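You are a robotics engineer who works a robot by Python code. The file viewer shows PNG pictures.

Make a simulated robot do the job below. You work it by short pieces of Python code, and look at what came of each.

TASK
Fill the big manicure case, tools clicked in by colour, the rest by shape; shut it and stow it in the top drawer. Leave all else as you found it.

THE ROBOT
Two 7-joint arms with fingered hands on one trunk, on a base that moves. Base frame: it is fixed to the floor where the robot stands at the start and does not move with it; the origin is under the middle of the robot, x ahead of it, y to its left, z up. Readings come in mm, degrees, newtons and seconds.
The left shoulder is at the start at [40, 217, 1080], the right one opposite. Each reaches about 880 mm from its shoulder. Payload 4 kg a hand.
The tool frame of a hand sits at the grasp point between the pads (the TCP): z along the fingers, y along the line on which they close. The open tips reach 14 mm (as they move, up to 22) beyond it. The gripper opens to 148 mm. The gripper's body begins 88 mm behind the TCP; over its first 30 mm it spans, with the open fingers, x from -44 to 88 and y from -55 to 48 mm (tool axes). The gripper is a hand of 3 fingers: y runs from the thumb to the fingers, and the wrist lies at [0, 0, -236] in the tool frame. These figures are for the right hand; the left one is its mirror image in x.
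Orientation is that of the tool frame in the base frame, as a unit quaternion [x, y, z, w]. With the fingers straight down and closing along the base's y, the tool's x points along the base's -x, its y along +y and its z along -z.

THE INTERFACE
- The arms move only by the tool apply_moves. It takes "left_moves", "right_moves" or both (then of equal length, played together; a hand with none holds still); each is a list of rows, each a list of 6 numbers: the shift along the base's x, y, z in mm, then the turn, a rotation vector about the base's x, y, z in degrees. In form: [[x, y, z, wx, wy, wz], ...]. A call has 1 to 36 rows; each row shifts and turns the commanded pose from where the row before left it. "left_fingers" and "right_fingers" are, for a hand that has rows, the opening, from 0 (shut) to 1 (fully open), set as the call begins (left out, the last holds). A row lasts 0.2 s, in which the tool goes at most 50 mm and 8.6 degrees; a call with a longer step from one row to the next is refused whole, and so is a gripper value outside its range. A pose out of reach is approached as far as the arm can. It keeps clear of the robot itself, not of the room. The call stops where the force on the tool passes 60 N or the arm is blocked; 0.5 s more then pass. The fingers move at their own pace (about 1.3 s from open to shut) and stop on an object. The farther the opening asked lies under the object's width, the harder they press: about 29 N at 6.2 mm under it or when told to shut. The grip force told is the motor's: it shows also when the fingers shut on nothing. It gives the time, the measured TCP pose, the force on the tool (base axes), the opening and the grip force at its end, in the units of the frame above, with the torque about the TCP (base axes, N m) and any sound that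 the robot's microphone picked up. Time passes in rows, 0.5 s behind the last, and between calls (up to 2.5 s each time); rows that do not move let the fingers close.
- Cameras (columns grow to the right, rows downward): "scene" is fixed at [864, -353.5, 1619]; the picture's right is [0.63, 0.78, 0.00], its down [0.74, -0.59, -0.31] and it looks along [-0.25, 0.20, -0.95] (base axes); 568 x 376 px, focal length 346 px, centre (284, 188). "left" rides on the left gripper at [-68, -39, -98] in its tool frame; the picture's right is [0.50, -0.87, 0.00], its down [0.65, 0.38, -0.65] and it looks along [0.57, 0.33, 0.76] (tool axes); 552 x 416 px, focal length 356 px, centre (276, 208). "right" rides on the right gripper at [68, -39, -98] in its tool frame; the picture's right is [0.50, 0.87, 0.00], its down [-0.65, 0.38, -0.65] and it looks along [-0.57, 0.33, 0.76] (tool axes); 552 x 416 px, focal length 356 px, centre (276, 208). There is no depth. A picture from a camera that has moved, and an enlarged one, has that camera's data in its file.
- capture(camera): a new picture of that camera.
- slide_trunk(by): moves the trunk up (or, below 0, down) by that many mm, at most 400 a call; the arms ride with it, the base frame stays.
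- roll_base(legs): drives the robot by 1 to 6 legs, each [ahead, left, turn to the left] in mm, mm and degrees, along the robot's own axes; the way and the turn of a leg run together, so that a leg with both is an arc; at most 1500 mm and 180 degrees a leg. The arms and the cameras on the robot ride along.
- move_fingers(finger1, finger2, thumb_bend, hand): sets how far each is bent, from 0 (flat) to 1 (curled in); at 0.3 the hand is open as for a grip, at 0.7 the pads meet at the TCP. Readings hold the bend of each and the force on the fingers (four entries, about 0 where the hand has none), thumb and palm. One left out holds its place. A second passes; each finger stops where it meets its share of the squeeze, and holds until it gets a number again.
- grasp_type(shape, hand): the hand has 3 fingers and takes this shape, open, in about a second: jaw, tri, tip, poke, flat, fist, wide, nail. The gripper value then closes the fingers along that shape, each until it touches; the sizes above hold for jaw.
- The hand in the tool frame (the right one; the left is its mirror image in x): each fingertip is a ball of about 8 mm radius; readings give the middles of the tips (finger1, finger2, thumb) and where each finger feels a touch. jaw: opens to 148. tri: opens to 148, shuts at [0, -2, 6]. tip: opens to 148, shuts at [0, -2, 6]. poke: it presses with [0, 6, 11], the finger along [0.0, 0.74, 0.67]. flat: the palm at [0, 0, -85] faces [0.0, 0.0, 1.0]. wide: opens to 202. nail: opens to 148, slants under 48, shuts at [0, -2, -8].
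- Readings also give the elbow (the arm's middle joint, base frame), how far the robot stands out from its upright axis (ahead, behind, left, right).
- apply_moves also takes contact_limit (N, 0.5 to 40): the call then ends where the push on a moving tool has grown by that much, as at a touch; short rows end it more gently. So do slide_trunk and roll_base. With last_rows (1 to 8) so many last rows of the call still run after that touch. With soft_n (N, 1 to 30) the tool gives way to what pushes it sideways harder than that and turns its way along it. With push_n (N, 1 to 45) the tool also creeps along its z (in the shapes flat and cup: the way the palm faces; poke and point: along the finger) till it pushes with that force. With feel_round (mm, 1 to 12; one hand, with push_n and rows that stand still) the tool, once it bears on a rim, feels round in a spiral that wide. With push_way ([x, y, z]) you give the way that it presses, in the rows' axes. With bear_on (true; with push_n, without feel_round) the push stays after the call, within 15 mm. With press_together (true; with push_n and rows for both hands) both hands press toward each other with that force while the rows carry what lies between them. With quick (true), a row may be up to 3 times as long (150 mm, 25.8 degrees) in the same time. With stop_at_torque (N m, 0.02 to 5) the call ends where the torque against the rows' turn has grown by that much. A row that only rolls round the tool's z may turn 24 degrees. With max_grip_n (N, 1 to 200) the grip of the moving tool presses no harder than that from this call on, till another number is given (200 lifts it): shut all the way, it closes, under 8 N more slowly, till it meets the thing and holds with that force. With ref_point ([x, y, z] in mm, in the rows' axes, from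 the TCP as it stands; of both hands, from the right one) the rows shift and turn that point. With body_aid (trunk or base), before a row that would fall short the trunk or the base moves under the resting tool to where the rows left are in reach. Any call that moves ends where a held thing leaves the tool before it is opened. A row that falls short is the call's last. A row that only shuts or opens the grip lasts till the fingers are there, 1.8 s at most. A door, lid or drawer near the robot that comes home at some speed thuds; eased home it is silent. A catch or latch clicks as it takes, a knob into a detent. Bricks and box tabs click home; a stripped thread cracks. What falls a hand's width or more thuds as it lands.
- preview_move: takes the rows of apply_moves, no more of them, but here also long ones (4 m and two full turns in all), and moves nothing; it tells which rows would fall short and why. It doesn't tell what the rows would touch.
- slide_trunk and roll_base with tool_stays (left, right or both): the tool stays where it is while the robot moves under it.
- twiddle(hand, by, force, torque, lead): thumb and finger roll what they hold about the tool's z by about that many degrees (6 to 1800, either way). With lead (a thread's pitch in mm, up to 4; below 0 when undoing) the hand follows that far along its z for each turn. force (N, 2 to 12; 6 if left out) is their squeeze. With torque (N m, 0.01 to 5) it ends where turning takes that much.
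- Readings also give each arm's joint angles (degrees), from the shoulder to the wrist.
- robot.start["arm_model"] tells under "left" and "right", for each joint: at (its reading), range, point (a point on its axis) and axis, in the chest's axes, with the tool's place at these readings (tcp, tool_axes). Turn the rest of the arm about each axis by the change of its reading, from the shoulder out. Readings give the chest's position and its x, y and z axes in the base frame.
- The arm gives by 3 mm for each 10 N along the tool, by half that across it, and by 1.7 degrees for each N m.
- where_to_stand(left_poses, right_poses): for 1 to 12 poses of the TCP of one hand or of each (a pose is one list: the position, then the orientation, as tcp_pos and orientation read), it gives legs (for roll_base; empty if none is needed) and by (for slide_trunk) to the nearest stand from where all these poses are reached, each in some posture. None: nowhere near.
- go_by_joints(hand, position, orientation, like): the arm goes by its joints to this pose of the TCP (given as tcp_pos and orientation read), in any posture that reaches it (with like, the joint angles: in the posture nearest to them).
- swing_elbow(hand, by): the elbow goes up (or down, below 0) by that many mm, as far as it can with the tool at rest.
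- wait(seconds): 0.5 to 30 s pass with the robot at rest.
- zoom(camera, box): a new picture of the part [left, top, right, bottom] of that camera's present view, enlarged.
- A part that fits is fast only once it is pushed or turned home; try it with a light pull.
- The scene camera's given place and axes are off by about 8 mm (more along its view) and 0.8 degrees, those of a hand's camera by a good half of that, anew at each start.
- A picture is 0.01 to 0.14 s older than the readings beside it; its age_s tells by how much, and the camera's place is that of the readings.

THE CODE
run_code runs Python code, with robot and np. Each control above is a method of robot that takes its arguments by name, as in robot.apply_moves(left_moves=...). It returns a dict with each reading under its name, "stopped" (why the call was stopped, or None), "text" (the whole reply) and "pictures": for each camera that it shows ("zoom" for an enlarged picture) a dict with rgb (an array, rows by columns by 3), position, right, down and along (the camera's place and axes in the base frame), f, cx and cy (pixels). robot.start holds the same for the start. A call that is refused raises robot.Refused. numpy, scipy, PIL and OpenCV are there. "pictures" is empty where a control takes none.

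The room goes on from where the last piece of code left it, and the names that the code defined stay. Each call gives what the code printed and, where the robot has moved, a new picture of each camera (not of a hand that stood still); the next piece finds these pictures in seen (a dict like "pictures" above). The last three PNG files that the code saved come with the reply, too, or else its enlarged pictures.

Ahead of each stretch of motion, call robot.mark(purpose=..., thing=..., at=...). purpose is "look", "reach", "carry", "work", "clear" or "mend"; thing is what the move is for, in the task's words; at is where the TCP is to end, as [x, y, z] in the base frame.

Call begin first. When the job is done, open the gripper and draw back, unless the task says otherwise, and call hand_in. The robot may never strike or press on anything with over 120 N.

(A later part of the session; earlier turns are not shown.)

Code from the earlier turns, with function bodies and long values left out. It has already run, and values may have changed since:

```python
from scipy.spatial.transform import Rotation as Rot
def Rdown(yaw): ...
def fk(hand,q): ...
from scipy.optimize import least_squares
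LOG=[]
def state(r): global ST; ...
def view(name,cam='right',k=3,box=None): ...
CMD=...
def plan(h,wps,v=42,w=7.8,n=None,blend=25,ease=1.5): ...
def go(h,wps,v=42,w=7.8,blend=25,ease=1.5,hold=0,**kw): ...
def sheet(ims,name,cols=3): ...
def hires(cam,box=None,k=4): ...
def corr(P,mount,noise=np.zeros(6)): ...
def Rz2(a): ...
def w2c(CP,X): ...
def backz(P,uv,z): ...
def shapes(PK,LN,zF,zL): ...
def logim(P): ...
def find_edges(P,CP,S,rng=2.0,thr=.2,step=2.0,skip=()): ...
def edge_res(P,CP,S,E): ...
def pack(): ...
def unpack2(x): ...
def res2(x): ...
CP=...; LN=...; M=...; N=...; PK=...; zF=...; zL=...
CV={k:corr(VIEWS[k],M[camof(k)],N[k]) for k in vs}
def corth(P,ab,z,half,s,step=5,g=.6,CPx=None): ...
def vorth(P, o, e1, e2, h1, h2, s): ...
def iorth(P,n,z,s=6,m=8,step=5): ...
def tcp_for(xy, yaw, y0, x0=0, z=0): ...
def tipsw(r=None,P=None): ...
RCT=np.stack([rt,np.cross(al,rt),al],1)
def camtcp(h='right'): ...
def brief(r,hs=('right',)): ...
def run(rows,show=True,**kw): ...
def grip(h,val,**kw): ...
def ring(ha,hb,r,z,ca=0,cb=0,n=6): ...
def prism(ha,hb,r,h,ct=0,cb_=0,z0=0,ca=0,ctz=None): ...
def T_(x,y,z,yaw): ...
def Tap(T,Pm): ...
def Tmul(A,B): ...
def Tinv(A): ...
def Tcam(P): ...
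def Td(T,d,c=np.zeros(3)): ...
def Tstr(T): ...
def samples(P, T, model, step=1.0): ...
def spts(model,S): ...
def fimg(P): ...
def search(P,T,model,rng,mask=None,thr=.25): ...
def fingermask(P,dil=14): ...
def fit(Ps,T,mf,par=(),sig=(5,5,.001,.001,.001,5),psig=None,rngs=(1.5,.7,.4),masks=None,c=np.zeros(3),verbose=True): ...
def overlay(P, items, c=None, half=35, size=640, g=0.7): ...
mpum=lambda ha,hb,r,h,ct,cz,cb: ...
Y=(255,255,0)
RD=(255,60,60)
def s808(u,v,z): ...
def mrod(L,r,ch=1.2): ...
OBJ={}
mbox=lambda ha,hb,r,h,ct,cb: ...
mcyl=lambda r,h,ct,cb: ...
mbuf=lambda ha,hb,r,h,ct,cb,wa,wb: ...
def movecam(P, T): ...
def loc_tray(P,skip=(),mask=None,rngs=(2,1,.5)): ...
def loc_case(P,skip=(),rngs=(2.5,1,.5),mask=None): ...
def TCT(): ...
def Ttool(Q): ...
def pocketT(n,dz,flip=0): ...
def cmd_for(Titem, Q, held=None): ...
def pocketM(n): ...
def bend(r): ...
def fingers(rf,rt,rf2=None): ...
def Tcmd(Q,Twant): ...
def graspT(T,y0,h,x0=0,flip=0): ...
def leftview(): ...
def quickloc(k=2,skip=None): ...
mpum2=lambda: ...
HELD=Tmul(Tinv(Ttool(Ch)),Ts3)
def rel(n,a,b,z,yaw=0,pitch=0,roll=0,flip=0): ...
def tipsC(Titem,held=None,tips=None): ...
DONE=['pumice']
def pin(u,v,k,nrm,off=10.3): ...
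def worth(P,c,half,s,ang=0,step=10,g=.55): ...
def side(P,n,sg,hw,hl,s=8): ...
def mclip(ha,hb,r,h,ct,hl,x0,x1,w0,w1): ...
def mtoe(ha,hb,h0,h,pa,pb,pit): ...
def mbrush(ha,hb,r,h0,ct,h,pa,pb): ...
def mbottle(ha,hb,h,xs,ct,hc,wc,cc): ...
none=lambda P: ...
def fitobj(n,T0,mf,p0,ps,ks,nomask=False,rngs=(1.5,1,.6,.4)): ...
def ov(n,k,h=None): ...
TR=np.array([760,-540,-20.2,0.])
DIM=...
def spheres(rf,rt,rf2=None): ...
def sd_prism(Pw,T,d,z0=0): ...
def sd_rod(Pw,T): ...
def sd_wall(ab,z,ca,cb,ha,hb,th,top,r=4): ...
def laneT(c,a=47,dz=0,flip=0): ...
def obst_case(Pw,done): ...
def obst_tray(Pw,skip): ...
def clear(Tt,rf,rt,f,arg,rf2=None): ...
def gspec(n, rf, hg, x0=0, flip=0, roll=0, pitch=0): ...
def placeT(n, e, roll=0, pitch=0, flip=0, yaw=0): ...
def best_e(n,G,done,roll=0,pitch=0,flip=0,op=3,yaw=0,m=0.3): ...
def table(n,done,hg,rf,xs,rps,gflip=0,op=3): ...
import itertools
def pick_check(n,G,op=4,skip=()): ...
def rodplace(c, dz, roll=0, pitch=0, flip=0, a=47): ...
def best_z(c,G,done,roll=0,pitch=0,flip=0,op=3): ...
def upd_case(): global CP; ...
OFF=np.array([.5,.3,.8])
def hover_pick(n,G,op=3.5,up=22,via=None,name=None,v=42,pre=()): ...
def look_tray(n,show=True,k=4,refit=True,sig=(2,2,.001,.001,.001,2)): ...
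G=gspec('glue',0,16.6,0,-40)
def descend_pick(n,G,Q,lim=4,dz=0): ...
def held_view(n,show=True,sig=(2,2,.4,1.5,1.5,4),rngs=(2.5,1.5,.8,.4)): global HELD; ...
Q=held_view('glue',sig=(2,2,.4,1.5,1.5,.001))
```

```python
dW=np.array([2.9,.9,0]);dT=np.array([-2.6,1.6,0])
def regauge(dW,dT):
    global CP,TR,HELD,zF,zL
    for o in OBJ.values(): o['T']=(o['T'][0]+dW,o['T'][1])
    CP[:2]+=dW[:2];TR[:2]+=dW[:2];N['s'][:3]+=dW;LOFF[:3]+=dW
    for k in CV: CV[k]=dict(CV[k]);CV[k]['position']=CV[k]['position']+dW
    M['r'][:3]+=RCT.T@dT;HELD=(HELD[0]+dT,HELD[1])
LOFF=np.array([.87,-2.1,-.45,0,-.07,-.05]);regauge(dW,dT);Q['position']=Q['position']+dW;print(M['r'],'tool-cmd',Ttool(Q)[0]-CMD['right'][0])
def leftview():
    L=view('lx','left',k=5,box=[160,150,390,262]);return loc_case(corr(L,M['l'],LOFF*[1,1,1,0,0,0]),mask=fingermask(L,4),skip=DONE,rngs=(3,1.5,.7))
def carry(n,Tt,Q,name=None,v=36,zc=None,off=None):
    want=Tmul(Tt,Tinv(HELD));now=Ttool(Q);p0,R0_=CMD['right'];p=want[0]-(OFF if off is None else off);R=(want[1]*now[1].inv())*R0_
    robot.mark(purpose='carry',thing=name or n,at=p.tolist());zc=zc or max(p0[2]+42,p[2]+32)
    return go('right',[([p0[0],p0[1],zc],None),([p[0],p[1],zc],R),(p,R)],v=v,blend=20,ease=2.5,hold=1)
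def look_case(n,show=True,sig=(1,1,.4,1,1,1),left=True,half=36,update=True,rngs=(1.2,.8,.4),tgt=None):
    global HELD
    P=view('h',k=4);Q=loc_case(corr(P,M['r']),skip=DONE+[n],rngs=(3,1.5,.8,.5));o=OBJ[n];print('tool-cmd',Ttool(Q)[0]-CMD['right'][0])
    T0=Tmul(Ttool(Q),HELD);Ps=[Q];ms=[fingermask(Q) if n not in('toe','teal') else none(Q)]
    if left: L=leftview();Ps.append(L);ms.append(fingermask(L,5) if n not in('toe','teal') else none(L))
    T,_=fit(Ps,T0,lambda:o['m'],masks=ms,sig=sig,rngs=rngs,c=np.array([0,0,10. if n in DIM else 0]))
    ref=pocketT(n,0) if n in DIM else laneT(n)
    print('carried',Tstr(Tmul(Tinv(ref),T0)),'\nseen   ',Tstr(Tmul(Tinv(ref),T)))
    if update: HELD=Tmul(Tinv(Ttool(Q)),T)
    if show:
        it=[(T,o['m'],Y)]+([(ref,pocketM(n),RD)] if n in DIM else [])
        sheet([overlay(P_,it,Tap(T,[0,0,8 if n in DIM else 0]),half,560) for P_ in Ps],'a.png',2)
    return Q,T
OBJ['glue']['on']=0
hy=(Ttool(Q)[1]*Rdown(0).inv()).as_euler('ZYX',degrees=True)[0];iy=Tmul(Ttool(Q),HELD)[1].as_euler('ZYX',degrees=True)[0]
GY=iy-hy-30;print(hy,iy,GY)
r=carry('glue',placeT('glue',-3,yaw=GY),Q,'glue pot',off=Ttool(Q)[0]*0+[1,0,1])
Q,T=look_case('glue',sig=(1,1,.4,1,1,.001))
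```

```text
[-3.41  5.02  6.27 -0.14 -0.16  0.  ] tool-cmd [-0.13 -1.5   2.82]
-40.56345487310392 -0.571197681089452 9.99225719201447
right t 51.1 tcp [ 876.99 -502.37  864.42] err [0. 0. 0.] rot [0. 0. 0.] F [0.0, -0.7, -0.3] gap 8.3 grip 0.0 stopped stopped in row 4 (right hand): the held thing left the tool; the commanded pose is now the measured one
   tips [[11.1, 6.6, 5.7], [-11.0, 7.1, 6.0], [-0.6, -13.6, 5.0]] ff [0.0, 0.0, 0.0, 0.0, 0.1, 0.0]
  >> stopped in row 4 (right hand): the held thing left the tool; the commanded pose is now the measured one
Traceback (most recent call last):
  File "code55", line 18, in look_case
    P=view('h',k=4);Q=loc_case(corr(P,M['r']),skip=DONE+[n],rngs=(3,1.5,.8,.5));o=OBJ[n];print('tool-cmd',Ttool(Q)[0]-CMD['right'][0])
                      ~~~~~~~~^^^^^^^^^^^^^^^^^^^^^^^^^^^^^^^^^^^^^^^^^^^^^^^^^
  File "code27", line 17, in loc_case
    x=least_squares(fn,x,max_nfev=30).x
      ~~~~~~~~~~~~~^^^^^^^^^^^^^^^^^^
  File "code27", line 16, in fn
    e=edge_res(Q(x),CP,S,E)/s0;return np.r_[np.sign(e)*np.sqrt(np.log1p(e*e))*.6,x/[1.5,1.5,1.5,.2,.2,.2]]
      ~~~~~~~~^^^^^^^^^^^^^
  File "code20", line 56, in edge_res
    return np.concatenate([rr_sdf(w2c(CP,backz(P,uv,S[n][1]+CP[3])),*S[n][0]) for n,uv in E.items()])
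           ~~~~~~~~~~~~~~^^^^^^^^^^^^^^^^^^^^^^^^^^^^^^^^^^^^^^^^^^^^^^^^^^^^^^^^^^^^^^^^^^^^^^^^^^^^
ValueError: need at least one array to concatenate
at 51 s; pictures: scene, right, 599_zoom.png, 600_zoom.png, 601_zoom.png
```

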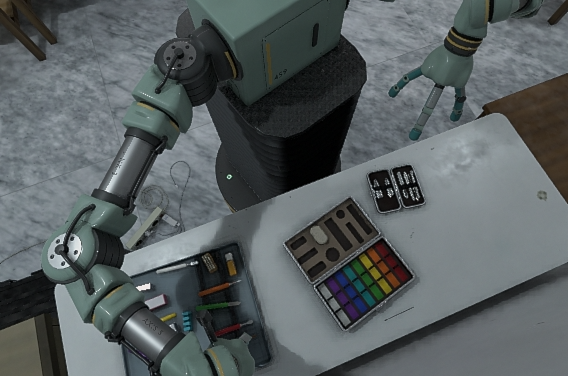

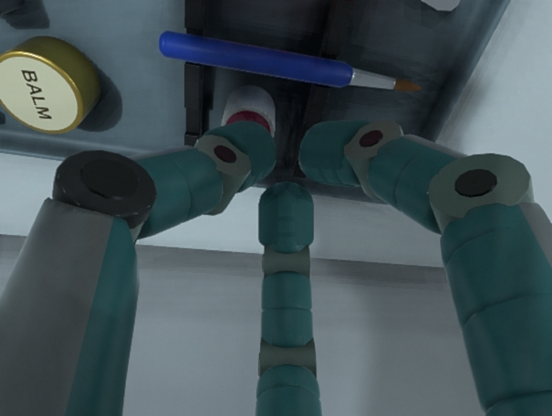

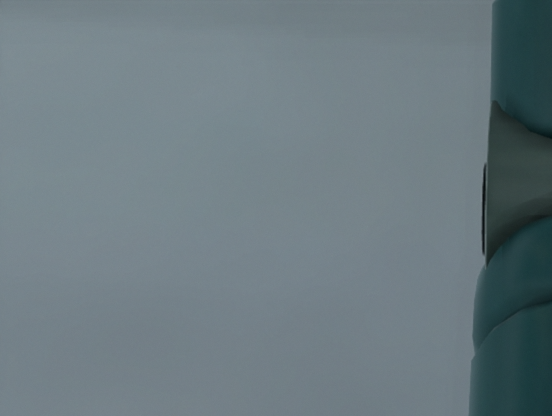

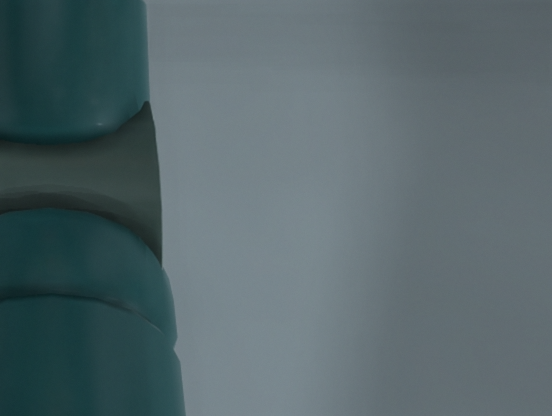

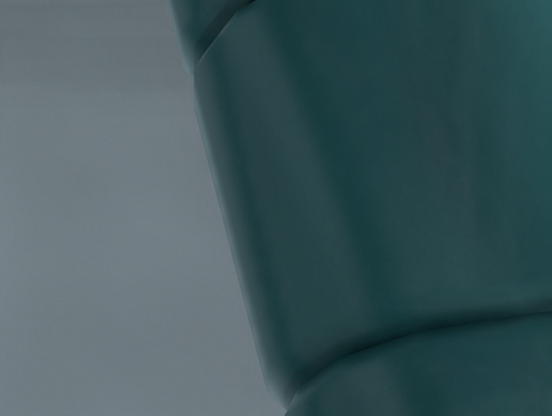

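```python
OBJ['glue']['on']=1
for l in LOG[-5:]: print(l['time_s'],l['right_tcp_pos'],l['chest position'],l['right_joint angles'],l['right_elbow'],l['right_contact_force'],l['right_moment'])
P=view('t',k=4);Q=loc_tray(corr(P,M['r']),skip=['glue']);print('tool-cmd',Ttool(Q)[0]-CMD['right'][0],Ttool(Q)[0])
o=OBJ['glue'];c=backz(Q,[249*4,133*4],838.5)[0];print(c)
T,_=fit([Q],T_(c[0],c[1],817.95,0),lambda:o['m'],masks=[fingermask(Q)],sig=(3,3,.001,.001,.001,.001),rngs=(2.5,1.5,.8,.4));o['T']=T
def tipcirc(Q,size=900,half=40):
    Tt=Ttool(Q);its=[]
    for t in Q['tips']:
        c=Tap(Tt,t);its.append(((c,Rot.identity()),[('hull',SPH)],(255,0,255)))
    return overlay(Q,its+[(T,o['m'],Y)],Tt[0],half,size)
rng_=np.random.default_rng(0);SPH=rng_.normal(size=(3000,3));SPH*=8/np.linalg.norm(SPH,axis=1)[:,None]
sheet([tipcirc(Q)],'a.png',1)
```

```text
43.6 [790.1, -200.2, 862.5] [382.4, -30.1, 1081.7] [84.8, 41.6, -79.3, 122.7, -131.5, 121.5, 128.9] [711.0, -467.2, 1061.7] [0.4, -0.2, 0.0] [0.03, 0.0, -0.03]
47.2 [873.8, -510.3, 861.2] [383.9, -31.8, 1080.8] [86.1, 65.3, -80.7, 83.5, -131.8, 117.4, 108.5] [600.5, -565.0, 1072.4] [-0.8, -0.1, 0.2] [0.05, -0.02, -0.01]
48.8 [878.1, -508.5, 841.5] [383.9, -31.8, 1080.8] [83.2, 64.8, -79.9, 83.3, -131.2, 114.5, 110.7] [600.4, -566.6, 1066.0] [0.1, 0.1, 0.6] [0.01, -0.02, 0.0]
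49.9 [876.7, -507.9, 843.6] [383.6, -31.6, 1080.8] [83.2, 64.8, -79.9, 83.3, -131.2, 114.6, 110.6] [600.4, -566.6, 1066.0] [-1.0, -1.1, 1.4] [-0.01, 0.05, 0.01]
51.1 [877.5, -502.8, 864.8] [384.2, -32.2, 1080.7] [86.3, 64.7, -80.3, 84.1, -132.2, 118.4, 109.5] [602.5, -562.6, 1075.3] [0.0, -0.7, -0.3] [0.04, 0.06, -0.01]
loc tray [-0.55 -0.16  1.14] [0.15 0.04 0.03]
tool-cmd [-0.49 -0.44  1.21] [ 876.5  -502.81  865.63]
[ 872.22 -516.37  838.5 ]
fit [ 871.65 -516.75  817.95] ypr [-0. -0. -0.] d [-0.57 -0.39 -0.   -0.   -0.   -0.  ] par [] n 82 med 0.06
at 51 s; pictures: a.png
```

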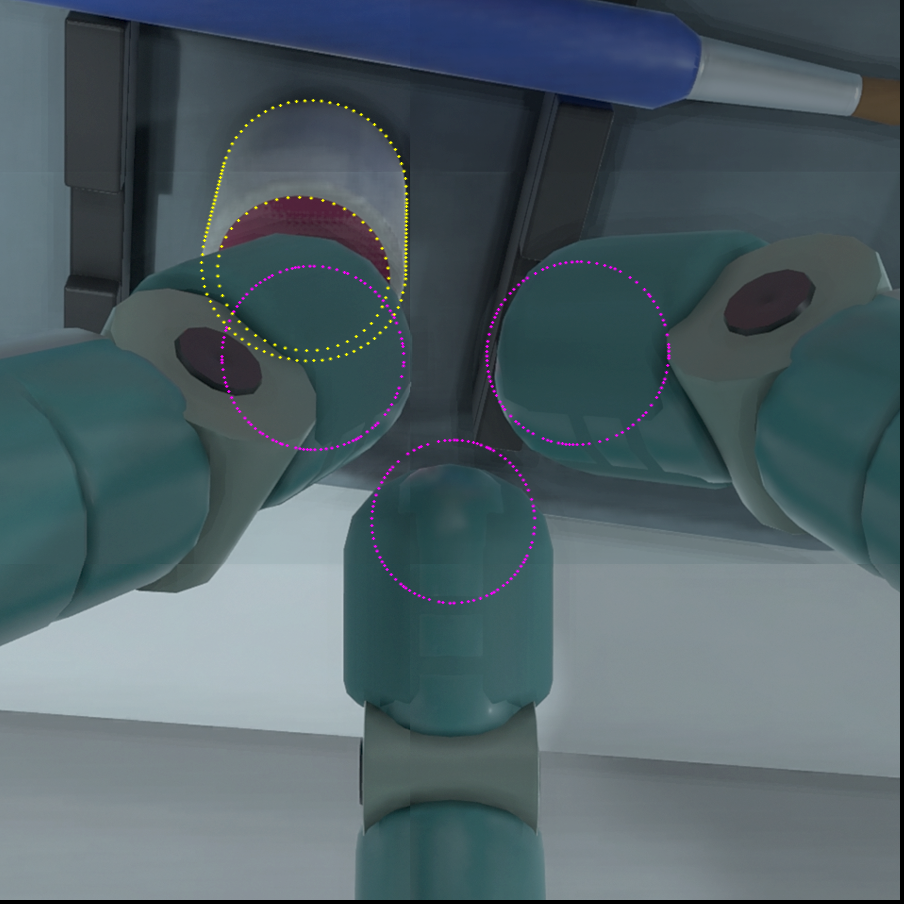

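```python
Tt=Ttool(Q);th=Tap(Tt,np.array(ST['right_fingertips'][2]));d=OBJ['glue']['T'][0][:2]-th[:2];print(th,d)
robot.mark(purpose='look',thing='glue pot (its height by touch)',at=(Tt[0]+[d[0],d[1],-14]).tolist())
rows=np.array([[d[0],d[1],-4,0,0,0],[0,0,-3,0,0,0]]+[[0,0,-1.5,0,0,0]]*10)
r=run({'right':rows},contact_limit=2)
P=view('t',k=4);Q=loc_tray(corr(P,M['r']));Tt=Ttool(Q);print(Tt[0],'tool-cmd',Tt[0]-CMD['right'][0]);print(r['right_touch'] if 'right_touch' in r else None, r['right_contact_force'],r['right_joint angles'])
print('thumb',Tap(Tt,np.array(ST['right_fingertips'][2])),'top',OBJ['glue']['T'][0][2]+20.6)
T=OBJ['glue']['T'];sheet([tipcirc(Q,700,50)],'a.png',1)
```

```text
[ 868.11 -513.54  860.67] [ 3.54 -3.21]
right t 53.7 tcp [ 880.03 -506.    848.87] err [0. 0. 0.] rot [-0.14 -0.01  0.07] F [0.4, -0.4, -0.7] gap 10.2 grip 0.1 stopped stopped in row 10 (right hand): the force on the tool changed by as much as was asked; the commanded pose now lies on the row's line, as far along as the tool got
   tips [[11.6, 6.7, 5.4], [-11.0, 7.1, 6.0], [0.2, -14.8, 5.8]] ff [0.1, 0.0, 0.0, 0.0, 0.0, 0.0]
  >> stopped in row 10 (right hand): the force on the tool changed by as much as was asked; the commanded pose now lies on the row's line, as far along as the tool got
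loc tray [-0.89  0.13  3.24] [-0.01  0.06  0.17]
[ 879.21 -506.07  852.17] tool-cmd [-0.82 -0.06  3.31]
None [0.4, -0.4, -0.7] [84.2, 64.4, -79.8, 82.8, -131.8, 116.0, 109.8]
thumb [ 869.42 -517.18  846.41] top 838.5499951307187
at 54 s; pictures: scene, right, a.png
```

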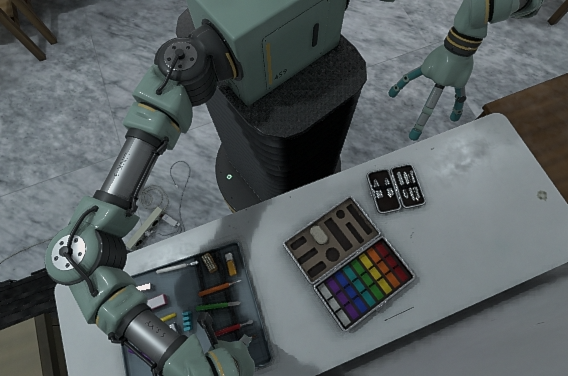

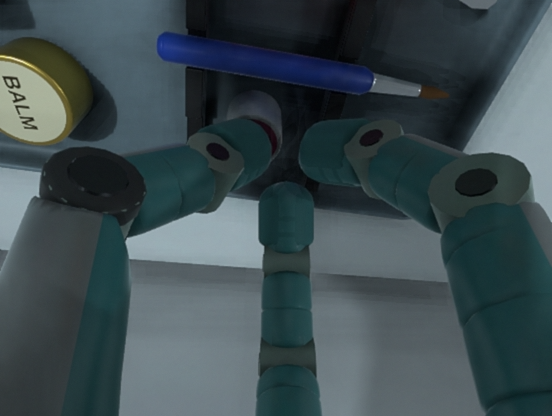

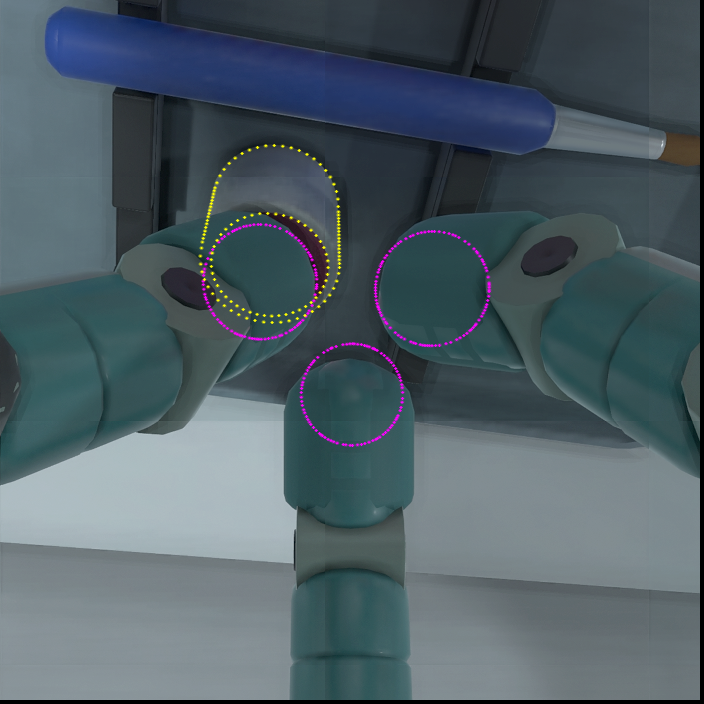

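```python
def fkw(l):
    a,b,_=fk('right',l['right_joint angles']);return a+[383.5,-31.3,l['chest position'][2]]
for l in LOG[3:]: print(l['time_s'],fkw(l),np.array(l['right_tcp_pos'])-fkw(l),l['chest position'][2],l['trunk travel left (down, up)'])
```

```text
10.2 [ 681.96 -543.31  936.41] [ 1.64  0.91 -3.61] 1077.7 [-250.0, 256.0]
12.3 [ 691.83 -524.65  886.43] [ 1.87 -0.25 -5.03] 1077.7 [-250.0, 256.0]
13.2 [ 691.83 -524.65  886.43] [ 1.87 -0.35 -4.93] 1077.7 [-250.0, 256.0]
15.4 [ 695.96 -521.82  869.47] [ 3.94  0.52 -5.77] 1077.7 [-250.0, 256.0]
17.1 [ 698.37 -518.48  842.06] [ 2.73 -0.02 -4.56] 1077.7 [-250.0, 256.0]
18.4 [ 698.37 -518.48  842.06] [ 2.83 -0.22 -4.86] 1077.7 [-250.0, 256.0]
21.3 [ 771.93 -244.12  892.61] [ 1.57 -0.18 -4.01] 1081.0 [-252.0, 254.0]
24.3 [ 767.55 -283.1   889.09] [ 3.15  0.2  -4.29] 1081.0 [-252.0, 254.0]
25.6 [ 767.88 -283.33  857.76] [ 1.92  0.73 -4.26] 1081.0 [-252.0, 254.0]
27.1 [ 768.66 -283.47  858.37] [ 1.24  0.67 -4.77] 1081.0 [-252.0, 254.0]
29.2 [ 783.24 -205.23  851.78] [ 2.36  1.23 -4.28] 1081.7 [-252.0, 254.0]
30.8 [ 786.87 -205.23  846.92] [ 2.33  0.83 -4.12] 1081.6 [-252.0, 254.0]
31.5 [ 785.27 -204.19  848.14] [ 3.03 -0.21 -5.74] 1081.6 [-252.0, 254.0]
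32.1 [ 785.14 -203.88  848.72] [ 2.76 -0.22 -6.12] 1081.7 [-252.0, 254.0]
33.5 [ 784.53 -204.81  847.59] [ 2.37  0.31 -4.69] 1081.7 [-252.0, 254.0]
34.4 [ 784.66 -205.04  848.23] [ 2.34  0.54 -5.03] 1081.7 [-252.0, 254.0]
35.9 [ 785.23 -204.63  848.69] [ 2.87  0.83 -4.49] 1081.7 [-252.0, 254.0]
37.3 [ 793.2  -207.44  848.46] [ 2.1   0.14 -4.76] 1081.7 [-252.0, 254.0]
38.8 [ 793.27 -208.14  848.45] [ 2.13  0.64 -4.65] 1081.7 [-252.0, 254.0]
40.7 [ 787.28 -201.26  848.17] [ 2.12  0.56 -5.07] 1081.7 [-252.0, 254.0]
42.1 [ 786.87 -201.26  847.52] [ 2.53  0.86 -4.52] 1081.7 [-252.0, 254.0]
43.6 [ 786.95 -200.88  867.74] [ 3.15  0.68 -5.24] 1081.7 [-252.0, 254.0]
47.2 [ 872.05 -509.89  866.81] [ 1.75 -0.41 -5.61] 1080.8 [-252.0, 254.0]
48.8 [ 874.7  -506.9   847.82] [ 3.4  -1.6  -6.32] 1080.8 [-252.0, 254.0]
49.9 [ 874.37 -506.78  847.82] [ 2.33 -1.12 -4.22] 1080.8 [-252.0, 254.0]
51.1 [ 873.54 -502.07  870.36] [ 3.96 -0.73 -5.56] 1080.7 [-252.0, 254.0]
53.7 [ 876.98 -506.19  855.85] [ 1.92 -0.01 -5.45] 1080.7 [-252.0, 254.0]
at 54 s; pictures: none, as the robot has not moved
```

```python
CMD['right'][0]=Ttool(Q)[0].copy()
for y in(-60,-50,-40,-30,-20): pick_check('glue',gspec('glue',0,14.8,0,y),3)
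```

```text
glue hand yaw -60 open [(-1.4, 'rail85'), (6.4, 'rim'), (-1.7, 'blue')] shut [(0.4, 'rail85'), (7.3, 'floor'), (0.1, 'blue')]
glue hand yaw -50 open [(-0.9, 'rail85'), (6.5, 'rim'), (-1.9, 'rail35')] shut [(1.0, 'rail85'), (7.3, 'floor'), (-0.6, 'rail35')]
glue hand yaw -40 open [(-1.5, 'blue'), (6.6, 'rim'), (-2.2, 'rail35')] shut [(0.2, 'blue'), (7.3, 'floor'), (-1.1, 'rail35')]
glue hand yaw -30 open [(-3.6, 'blue'), (6.7, 'rail85'), (-2.2, 'rail35')] shut [(-1.6, 'blue'), (7.3, 'floor'), (-1.3, 'rail35')]
glue hand yaw -20 open [(-5.1, 'blue'), (4.0, 'rail85'), (-2.2, 'rail35')] shut [(-2.9, 'blue'), (5.4, 'rail85'), (-1.2, 'rail35')]
at 54 s; pictures: none, as the robot has not moved
```

```python
print(w2c(TR,OBJ['glue']['T'][0]))
res_=[]
for y,ro,pi in itertools.product(range(-76,45,4),(-6,-3,0,3,6),(-6,-3,0,3,6)):
    Gx=gspec('glue',0,15.3,0,y,ro,pi);Tt=Tmul(OBJ['glue']['T'],Gx[0]);c=clear(Tt,Gx[1]+2.5,Gx[2]+2.5,obst_tray,['glue'])
    res_.append((round(min(c)[0]-.1*np.hypot(ro,pi),2),y,ro,pi,c))
for x in sorted(res_,reverse=True)[:6]: print(x)
print([x for x in sorted(res_,reverse=True) if x[2]==0 and x[3]==0][:4])
```

```text
[[94.34 58.52]]
(np.float64(-0.65), -44, -6, 6, [(0.5, 'blue'), (4.8, 'rim'), (0.2, 'rail35')])
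(np.float64(-0.67), -44, -6, 3, [(-0.0, 'rail85'), (5.7, 'rim'), (0.4, 'rail35')])
(np.float64(-0.75), -48, -6, 6, [(0.1, 'rail85'), (4.7, 'rim'), (0.3, 'rail35')])
(np.float64(-0.8), -44, -3, 0, [(-0.2, 'blue'), (6.9, 'rim'), (-0.5, 'rail35')])
(np.float64(-0.8), -48, -3, 0, [(-0.5, 'rail85'), (6.9, 'rim'), (-0.4, 'rail35')])
(np.float64(-0.82), -52, -3, 3, [(-0.2, 'rail85'), (6.0, 'rim'), (-0.4, 'rail35')])
[(np.float64(-0.9), -56, 0, 0, [(-0.6, 'rail85'), (7.1, 'rim'), (-0.9, 'rail35')]), (np.float64(-1.2), -52, 0, 0, [(-0.3, 'rail85'), (7.2, 'rim'), (-1.2, 'rail35')]), (np.float64(-1.2), -60, 0, 0, [(-0.7, 'rail85'), (7.1, 'rim'), (-1.2, 'blue')]), (np.float64(-1.4), -48, 0, 0, [(-0.0, 'rail85'), (7.2, 'rim'), (-1.4, 'rail35')])]
at 54 s; pictures: none, as the robot has not moved
```

```python
G=gspec('glue',0,15.2,0,-46,-3,0);Tt=Tmul(OBJ['glue']['T'],G[0]);p,R=Tcmd(Q,Tt);p0=CMD['right'][0]
robot.mark(purpose='mend',thing='glue pot',at=p.tolist())
r=go('right',[(p0+[0,0,5],None),([p[0],p[1],p0[2]+5],R)],v=7,w=4,blend=3,ease=1,right_fingers=22/148)
Q=look_tray('glue',show=False,sig=(2,2,.001,.001,.001,.001))
r=descend_pick('glue',G,Q,lim=3,dz=-1.5)
def precheck(n,show=True,sig=(2,2,.001,.001,.001,2)):
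    P=view('t',k=4);Q=loc_tray(corr(P,M['r']),skip=[n],rngs=(3,2,1,.5));o=OBJ[n];mk=fingermask(Q) if n not in('toe','teal') else None
    T,_=fit([Q],o['T'],lambda:o['m'],masks=[mk] if mk is not None else None,sig=sig,rngs=(1.5,.8,.4));o['T']=T
    print('tool-cmd',Ttool(Q)[0]-CMD['right'][0],'tips in thing',Tap(Tinv(T),Tap(Ttool(Q),np.array(ST['right_fingertips']))).round(1).tolist())
    if show: sheet([overlay(Q,[(T,o['m'],Y)],Tap(T,[0,0,8]),48,560)],'a.png',1)
    return Q
Q=precheck('glue',sig=(2,2,.001,.001,.001,.001))
```

```text
right t 54.9 tcp [ 871.8  -516.92  853.86] err [-0.08 -0.39 -3.31] rot [-0.01 -0.16  0.3 ] F [-0.9, -1.1, -0.5] gap 22.0 grip 0.0 stopped None
   tips [[17.1, 10.9, 6.6], [-16.0, 8.6, 6.1], [0.3, -18.9, 6.4]] ff [0.0, 0.0, 0.0, 0.0, 0.0, 0.1]
loc tray [-0.33  0.39  1.43] [ 0.06 -0.06  0.11]
tool-cmd [-0.55 -0.23 -1.94]
fit [ 870.88 -517.85  817.95] ypr [-0. -0. -0.] d [-0.77 -1.1  -0.   -0.   -0.   -0.  ] par [] n 102 med 0.10
right t 56.2 tcp [ 871.42 -517.33  837.86] err [-0.25  0.07 -1.92] rot [ 0.06 -0.12 -0.01] F [0.1, -0.4, 1.8] gap 22.0 grip 0.0 stopped None
   tips [[17.1, 10.9, 6.6], [-16.0, 8.6, 6.1], [0.3, -18.9, 6.4]] ff [0.0, 0.0, 0.0, 0.0, 2.0, 0.1]
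  >> right_touch: [-, -, [-3.2, -20.0, 15.3]]
loc tray [-0.33 -1.11  0.51] [0.09 0.06 0.06]
fit [ 870.65 -518.15  817.95] ypr [-0. -0. -0.] d [-0.23 -0.3  -0.   -0.   -0.    0.  ] par [] n 82 med 0.10
tool-cmd [-0.5  -1.25 -1.31] tips in thing [[-3.7, 19.1, 13.4], [17.6, -6.3, 14.0], [-13.6, -13.6, 15.1]]
at 56 s; pictures: scene, right, a.png
```

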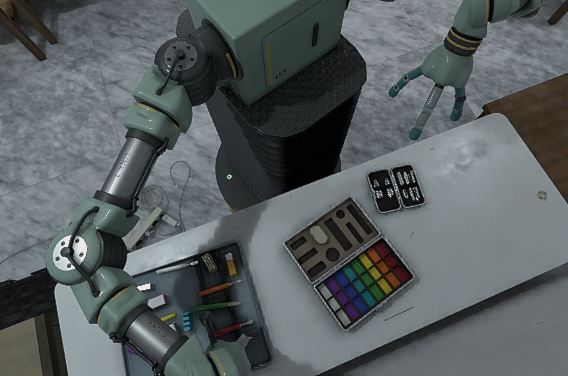

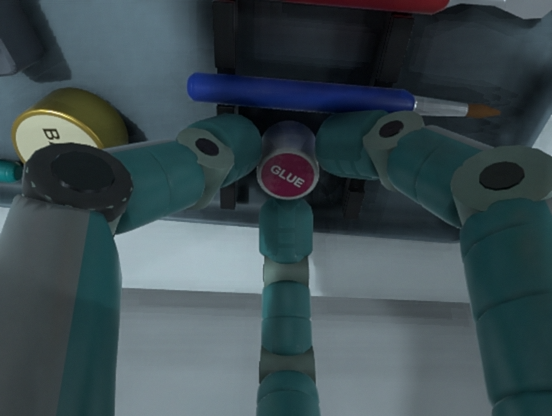

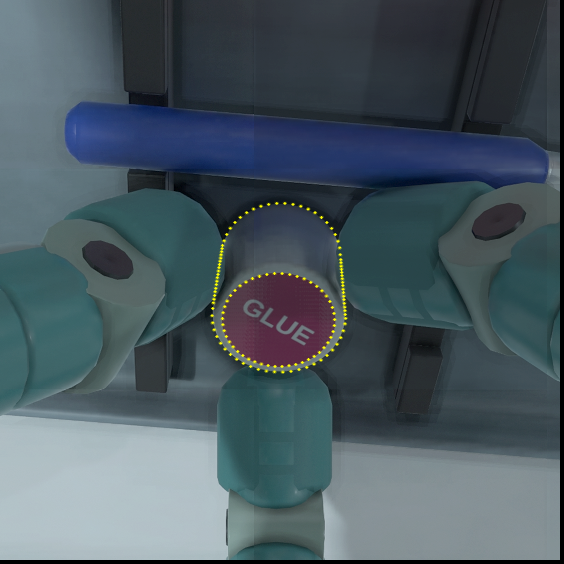

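```python
r=fingers(12.5,12.5)
Q=held_view('glue',sig=(2,2,.4,2,2,.001))
```

```text
right t 57.4 tcp [ 871.69 -515.85  838.41] err [ 0.03  1.55 -1.38] rot [ 0.1  -0.   -0.08] F [-0.45, -1.4, 4.53] gap 12.7 grip 6.0 stopped None
   tips [[15.1, 8.0, 7.8], [-15.3, 8.5, 8.5], [0.5, -15.4, 6.8]] ff [3.6, 3.2, 0.0, 0.0, 5.0, 0.1]
  >> right_touch: [[10.6, 6.1, 7.8], [-9.3, 5.1, 8.0], [1.1, -8.9, 6.6]]
loc tray [-0.59 -1.68  0.51] [0.21 0.1  0.03]
fit [ 872.21 -516.91  818.07] ypr [ 0.   -0.69 -0.38] d [ 1.44  1.31  0.12 -0.38 -0.69 -0.  ] par [] n 59 med 0.06
in tool [ 0.09  2.5  20.93] ypr [ 133.77    2.85 -178.26] tips in thing [[-5.8, 15.0, 13.0], [15.6, -6.6, 11.9], [-12.5, -11.6, 15.1]]
at 57 s; pictures: scene, right, a.png
```

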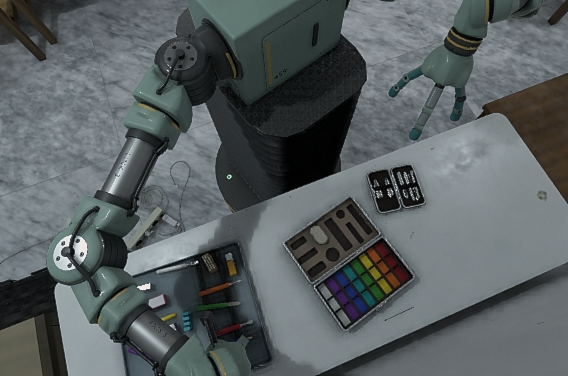

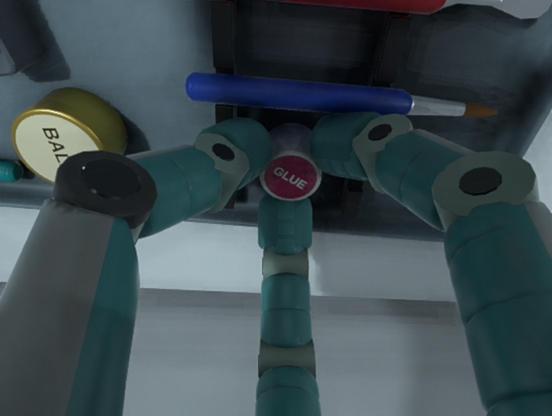

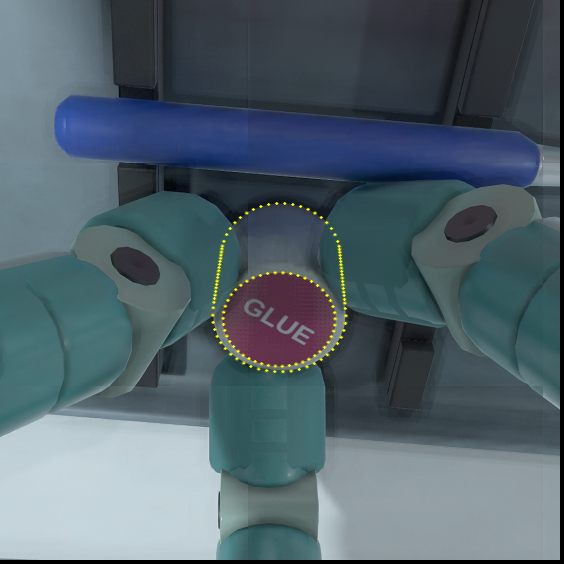

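```python
OBJ['glue']['on']=0
def yawof(R): return (R*Rdown(0).inv()).as_euler('ZYX',degrees=True)[0]
hy=yawof(Ttool(Q)[1]);iy=Tmul(Ttool(Q),HELD)[1].as_euler('ZYX',degrees=True)[0]
GY=iy-hy-30
r=carry('glue',placeT('glue',-5,yaw=GY),Q,'glue pot',off=np.array([0,0,0.]))
if not r['stopped']: Q,T=look_case('glue',sig=(1.5,1.5,1.5,2,2,.001),rngs=(2,1.2,.8,.4),half=30)
```

```text
right t 61.9 tcp [ 782.54 -134.11  847.21] err [-0.39 -0.43 -2.25] rot [-0.1   0.11  0.17] F [0.0, 1.0, -0.7] gap 12.7 grip 4.9 stopped None
   tips [[15.6, 9.0, 7.9], [-14.3, 8.6, 7.7], [-0.1, -14.6, 6.9]] ff [3.7, 3.4, 0.0, 0.0, 3.8, 0.0]
  >> right_touch: [[11.2, 5.7, 7.4], [-8.4, 4.4, 7.9], [0.4, -8.1, 6.8]]
loc case [ 1.87 -1.7  -1.57] [-0.04  0.12 -0.01] n 608 med 0.05
tool-cmd [ 1.68 -2.05 -3.69]
loc case [-0.33  1.16  0.94] [-0.09 -0.1   0.02] n 869 med 0.09
fit [ 786.15 -133.28  823.84] ypr [12.58 -1.09  1.3 ] d [ 0.99  0.89 -0.89  1.48 -0.89  0.  ] par [] n 120 med 0.06
carried [ 1.77 -1.91  1.31] ypr [16.58  0.11  0.06] 
seen    [ 2.84 -0.69  0.42] ypr [16.57 -1.09  1.3 ]
at 62 s; pictures: scene, right, a.png
```

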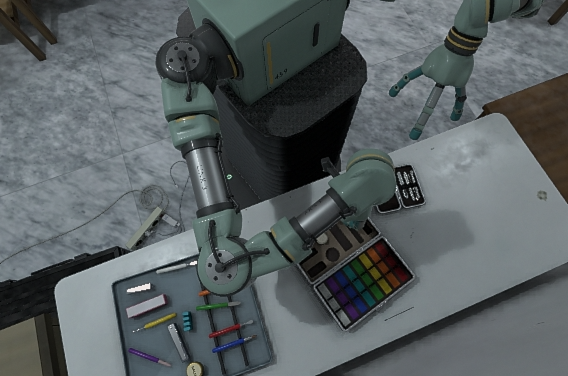

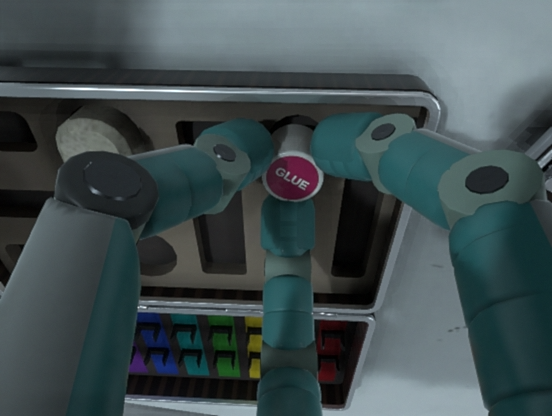

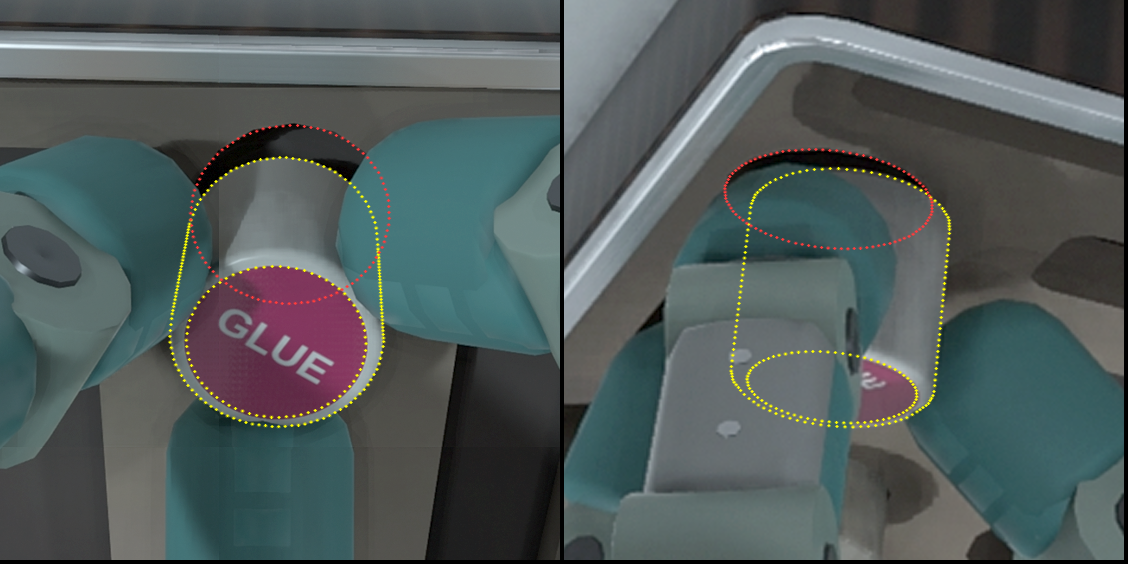

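```python
def shift_to(Tt,T,rot=True,**kw):
    # small correction that takes the seen pose T of the held thing to Tt
    dR=Tt[1]*T[1].inv() if rot else Rot.identity();tool=Tmul(T,Tinv(HELD))[0]
    newtool=Tt[0]+dR.apply(tool-T[0]);d=np.r_[newtool-tool,np.degrees(dR.as_rotvec())];print('shift',d)
    n=int(max(1,np.ceil(np.linalg.norm(d[:3])/4),np.ceil(np.linalg.norm(d[3:])/3)))
    return run({'right':np.tile(d/n,(n,1))},**kw)
r=shift_to(placeT('glue',-1.2,yaw=GY),T,rot=False,max_grip_n=5)
Q,T=look_case('glue',sig=(1,1,.5,1,1,.001),half=30)
```

```text
shift [-2.78  0.88  0.78  0.    0.    0.  ]
right t 62.6 tcp [ 781.38 -134.83  847.11] err [ 1.23 -2.03 -3.12] rot [-0.12  0.03  0.18] F [-0.5, 0.2, 0.5] gap 12.7 grip 4.4 stopped None
   tips [[15.6, 9.0, 7.9], [-15.1, 8.5, 6.9], [-0.1, -14.6, 6.9]] ff [2.9, 2.0, 0.1, 0.0, 3.4, 0.0]
  >> right_touch: [[9.9, 5.4, 7.4], [-8.4, 7.3, 7.4], [0.5, -7.7, 6.7]]
loc case [ 0.71 -0.88 -0.6 ] [-0.05  0.05  0.03] n 610 med 0.05
tool-cmd [ 2.02 -2.86 -3.67]
loc case [-0.33  1.24  1.07] [-0.1  -0.1   0.02] n 863 med 0.08
fit [ 783.78 -133.16  824.49] ypr [12.55 -0.04  1.33] d [ 0.25  0.08 -0.15 -0.2   1.04  0.  ] par [] n 126 med 0.06
carried [ 0.4  -0.79  1.23] ypr [16.54 -1.1   1.29] 
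seen    [ 0.47 -0.74  1.07] ypr [16.54 -0.04  1.33]
at 63 s; pictures: scene, a.png
```

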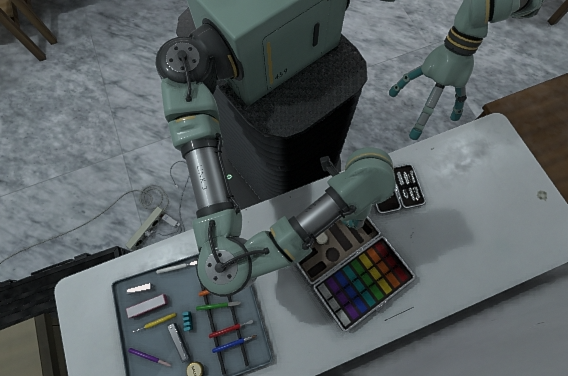

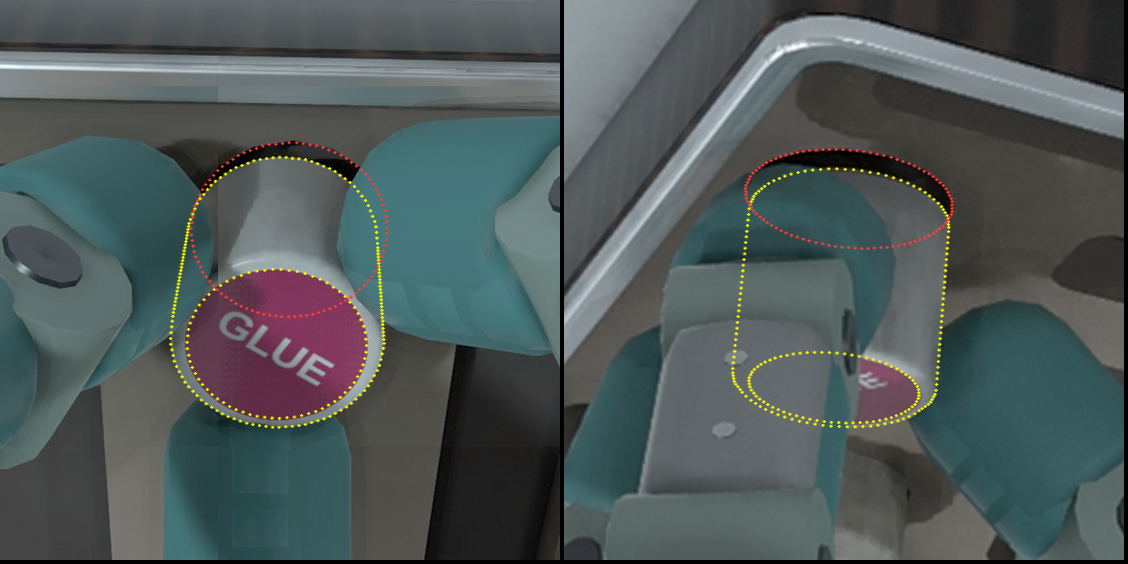

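```python
def lower(dxy,depth,lim=2.0,step=1.25):
    n=int(np.ceil(depth/step));rows=[[dxy[0],dxy[1],0,0,0,0]]+[[0,0,-depth/n,0,0,0]]*n
    c0=CMD['right'][0].copy();r=run({'right':np.array(rows,float)},contact_limit=lim);return r
r=lower((-.4,.8),6)
Q,T=look_case('glue',sig=(1,1,.5,1,1,.001),half=30,update=False)
```

```text
right t 64.3 tcp [ 781.46 -131.23  840.9 ] err [ 1.71  0.77 -3.34] rot [-0.16  0.05  0.24] F [0.3, 0.4, -0.6] gap 12.7 grip 4.4 stopped None
   tips [[15.6, 9.0, 7.9], [-15.1, 8.5, 6.9], [-0.1, -14.6, 6.9]] ff [2.6, 2.0, 0.0, 0.0, 3.6, 0.0]
  >> right_touch: [[10.1, 6.6, 6.6], [-8.9, 7.2, 7.1], [0.6, -8.4, 7.1]]
loc case [-0.37 -2.7  -0.87] [-0.08  0.02  0.08] n 568 med 0.05
tool-cmd [ 1.37 -1.88 -4.19]
loc case [-0.4   1.12  1.01] [-0.1  -0.09  0.01] n 835 med 0.09
fit [ 782.84 -131.55  818.21] ypr [12.56 -0.01  0.75] d [ 0.1  -0.07  0.25 -0.56 -0.14 -0.  ] par [] n 101 med 0.08
carried [-0.72  0.96 -5.46] ypr [16.55  0.01  1.33] 
seen    [-0.59  0.81 -5.21] ypr [16.55 -0.01  0.75]
at 64 s; pictures: scene, right, a.png
```

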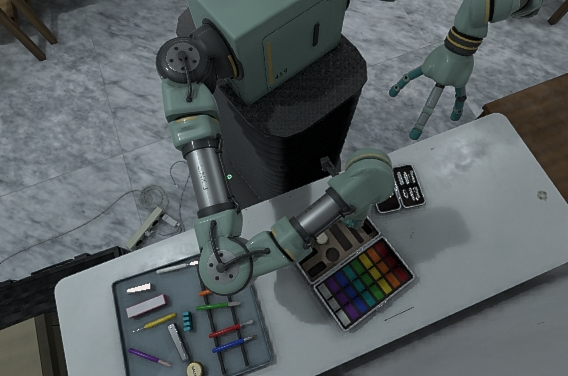

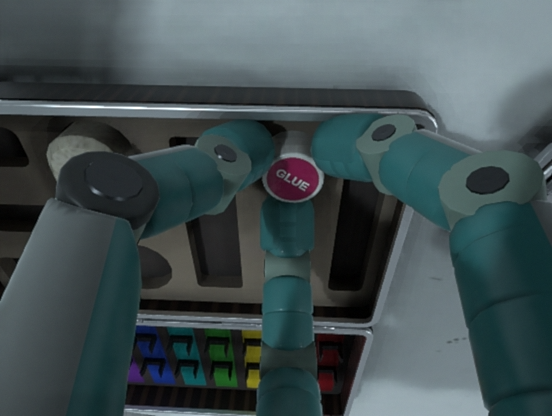

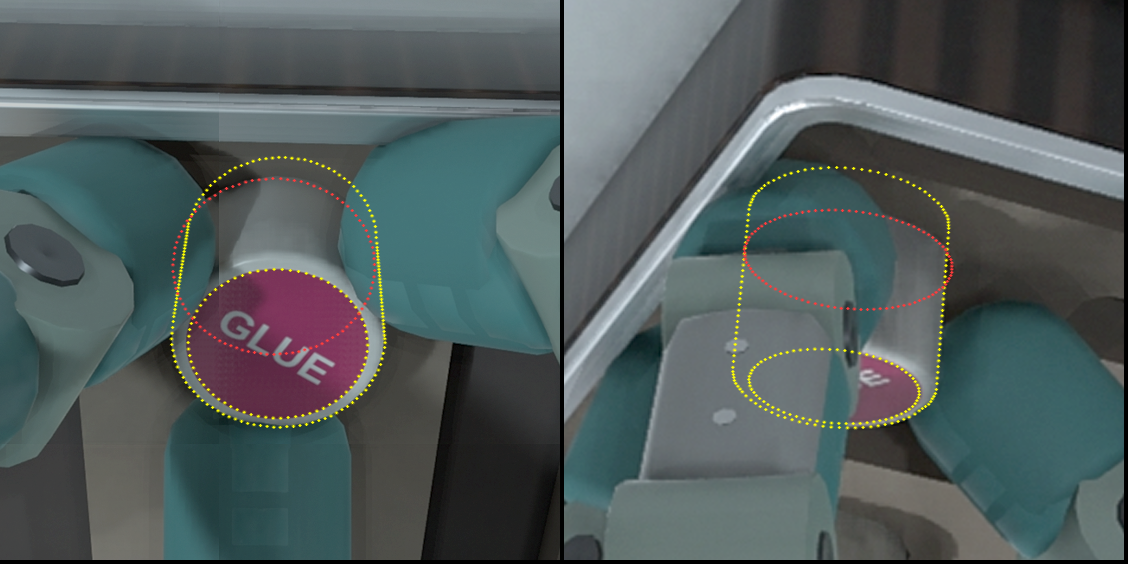

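```python
robot.mark(purpose='clear',thing='glue pot',at=(CMD['right'][0]+[0,0,30]).tolist())
r=fingers(19,19)
def seat(n,Qs=None,flip=0,yaw=0,show=True,half=36):
    o=OBJ[n];Ps=Qs or [leftview()]
    T0=Tmul(pocketT(n,-7.5,flip),T_(0,0,0,yaw))
    T,_=fit(Ps,T0,lambda:o['m'],masks=[fingermask(P_,5) if n!='toe' else none(P_) for P_ in Ps],sig=(.7,.7,3,4,4,1),rngs=(2,1.2,.6),c=np.array([0,0,10.]),verbose=False)
    print('seat',n,Tstr(Tmul(Tinv(pocketT(n,0,flip)),T)))
    if show: sheet([overlay(P_,[(T0,o['m'],Y)],Tap(T0,[0,0,10]),half,480) for P_ in Ps],'b.png',2)
DONE.append('glue')
o=OBJ['smallclip'];o['T']=(Tap(o['T'],[2.3,0,0]),o['T'][1])
G=gspec('smallclip',14,9.5,0,180)
OFF=np.array([.5,-1.5,-2.5])
r=hover_pick('smallclip',G,op=4,up=24,name='small nail clipper')
SC=upd_case();seat('glue',[leftview(),SC])
Q=look_tray('smallclip',sig=(2,2,.001,.001,.001,2))
```

```text
right t 65.6 tcp [ 781.4  -130.96  840.72] err [ 1.65  1.03 -3.51] rot [-0.14  0.03  0.27] F [0.14, -0.15, -0.07] gap 20.4 grip 0.0 stopped None
   tips [[17.9, 10.1, 6.1], [-16.9, 10.1, 5.6], [-0.4, -20.4, 6.8]] ff [0.1, 0.0, 0.0, 0.0, 0.1, 0.0]
right t 70.1 tcp [ 624.48 -595.44  857.15] err [-0.98 -1.51 -2.85] rot [ 0.48 -0.09 -0.05] F [-0.6, 1.1, 0.2] gap 21.5 grip 0.1 stopped None
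   tips [[16.8, 10.3, 6.3], [-16.0, 9.6, 5.6], [0.3, -19.3, 6.0]] ff [0.0, 0.0, 0.1, 0.0, 0.0, 0.0]
case [ 872.74 -192.74   -3.99] moved [-0. -0. -0.] n 1305 med 0.05
loc case [-0.85  0.44  1.51] [ 0.06 -0.15  0.02] n 1067 med 0.06
seat glue [-0.63  0.44 -7.39] ypr [ 0.29 -0.31 -0.29]
loc tray [0.9  0.56 0.57] [ 0.02 -0.1   0.03]
tool-cmd [-0.19 -0.99 -2.3 ]
fit [ 629.84 -597.98  817.8 ] ypr [-116.16   -0.     -0.  ] d [-0.19 -0.53 -0.   -0.    0.    0.21] par [] n 191 med 0.12
at 70 s; pictures: scene, right, b.png, a.png
```

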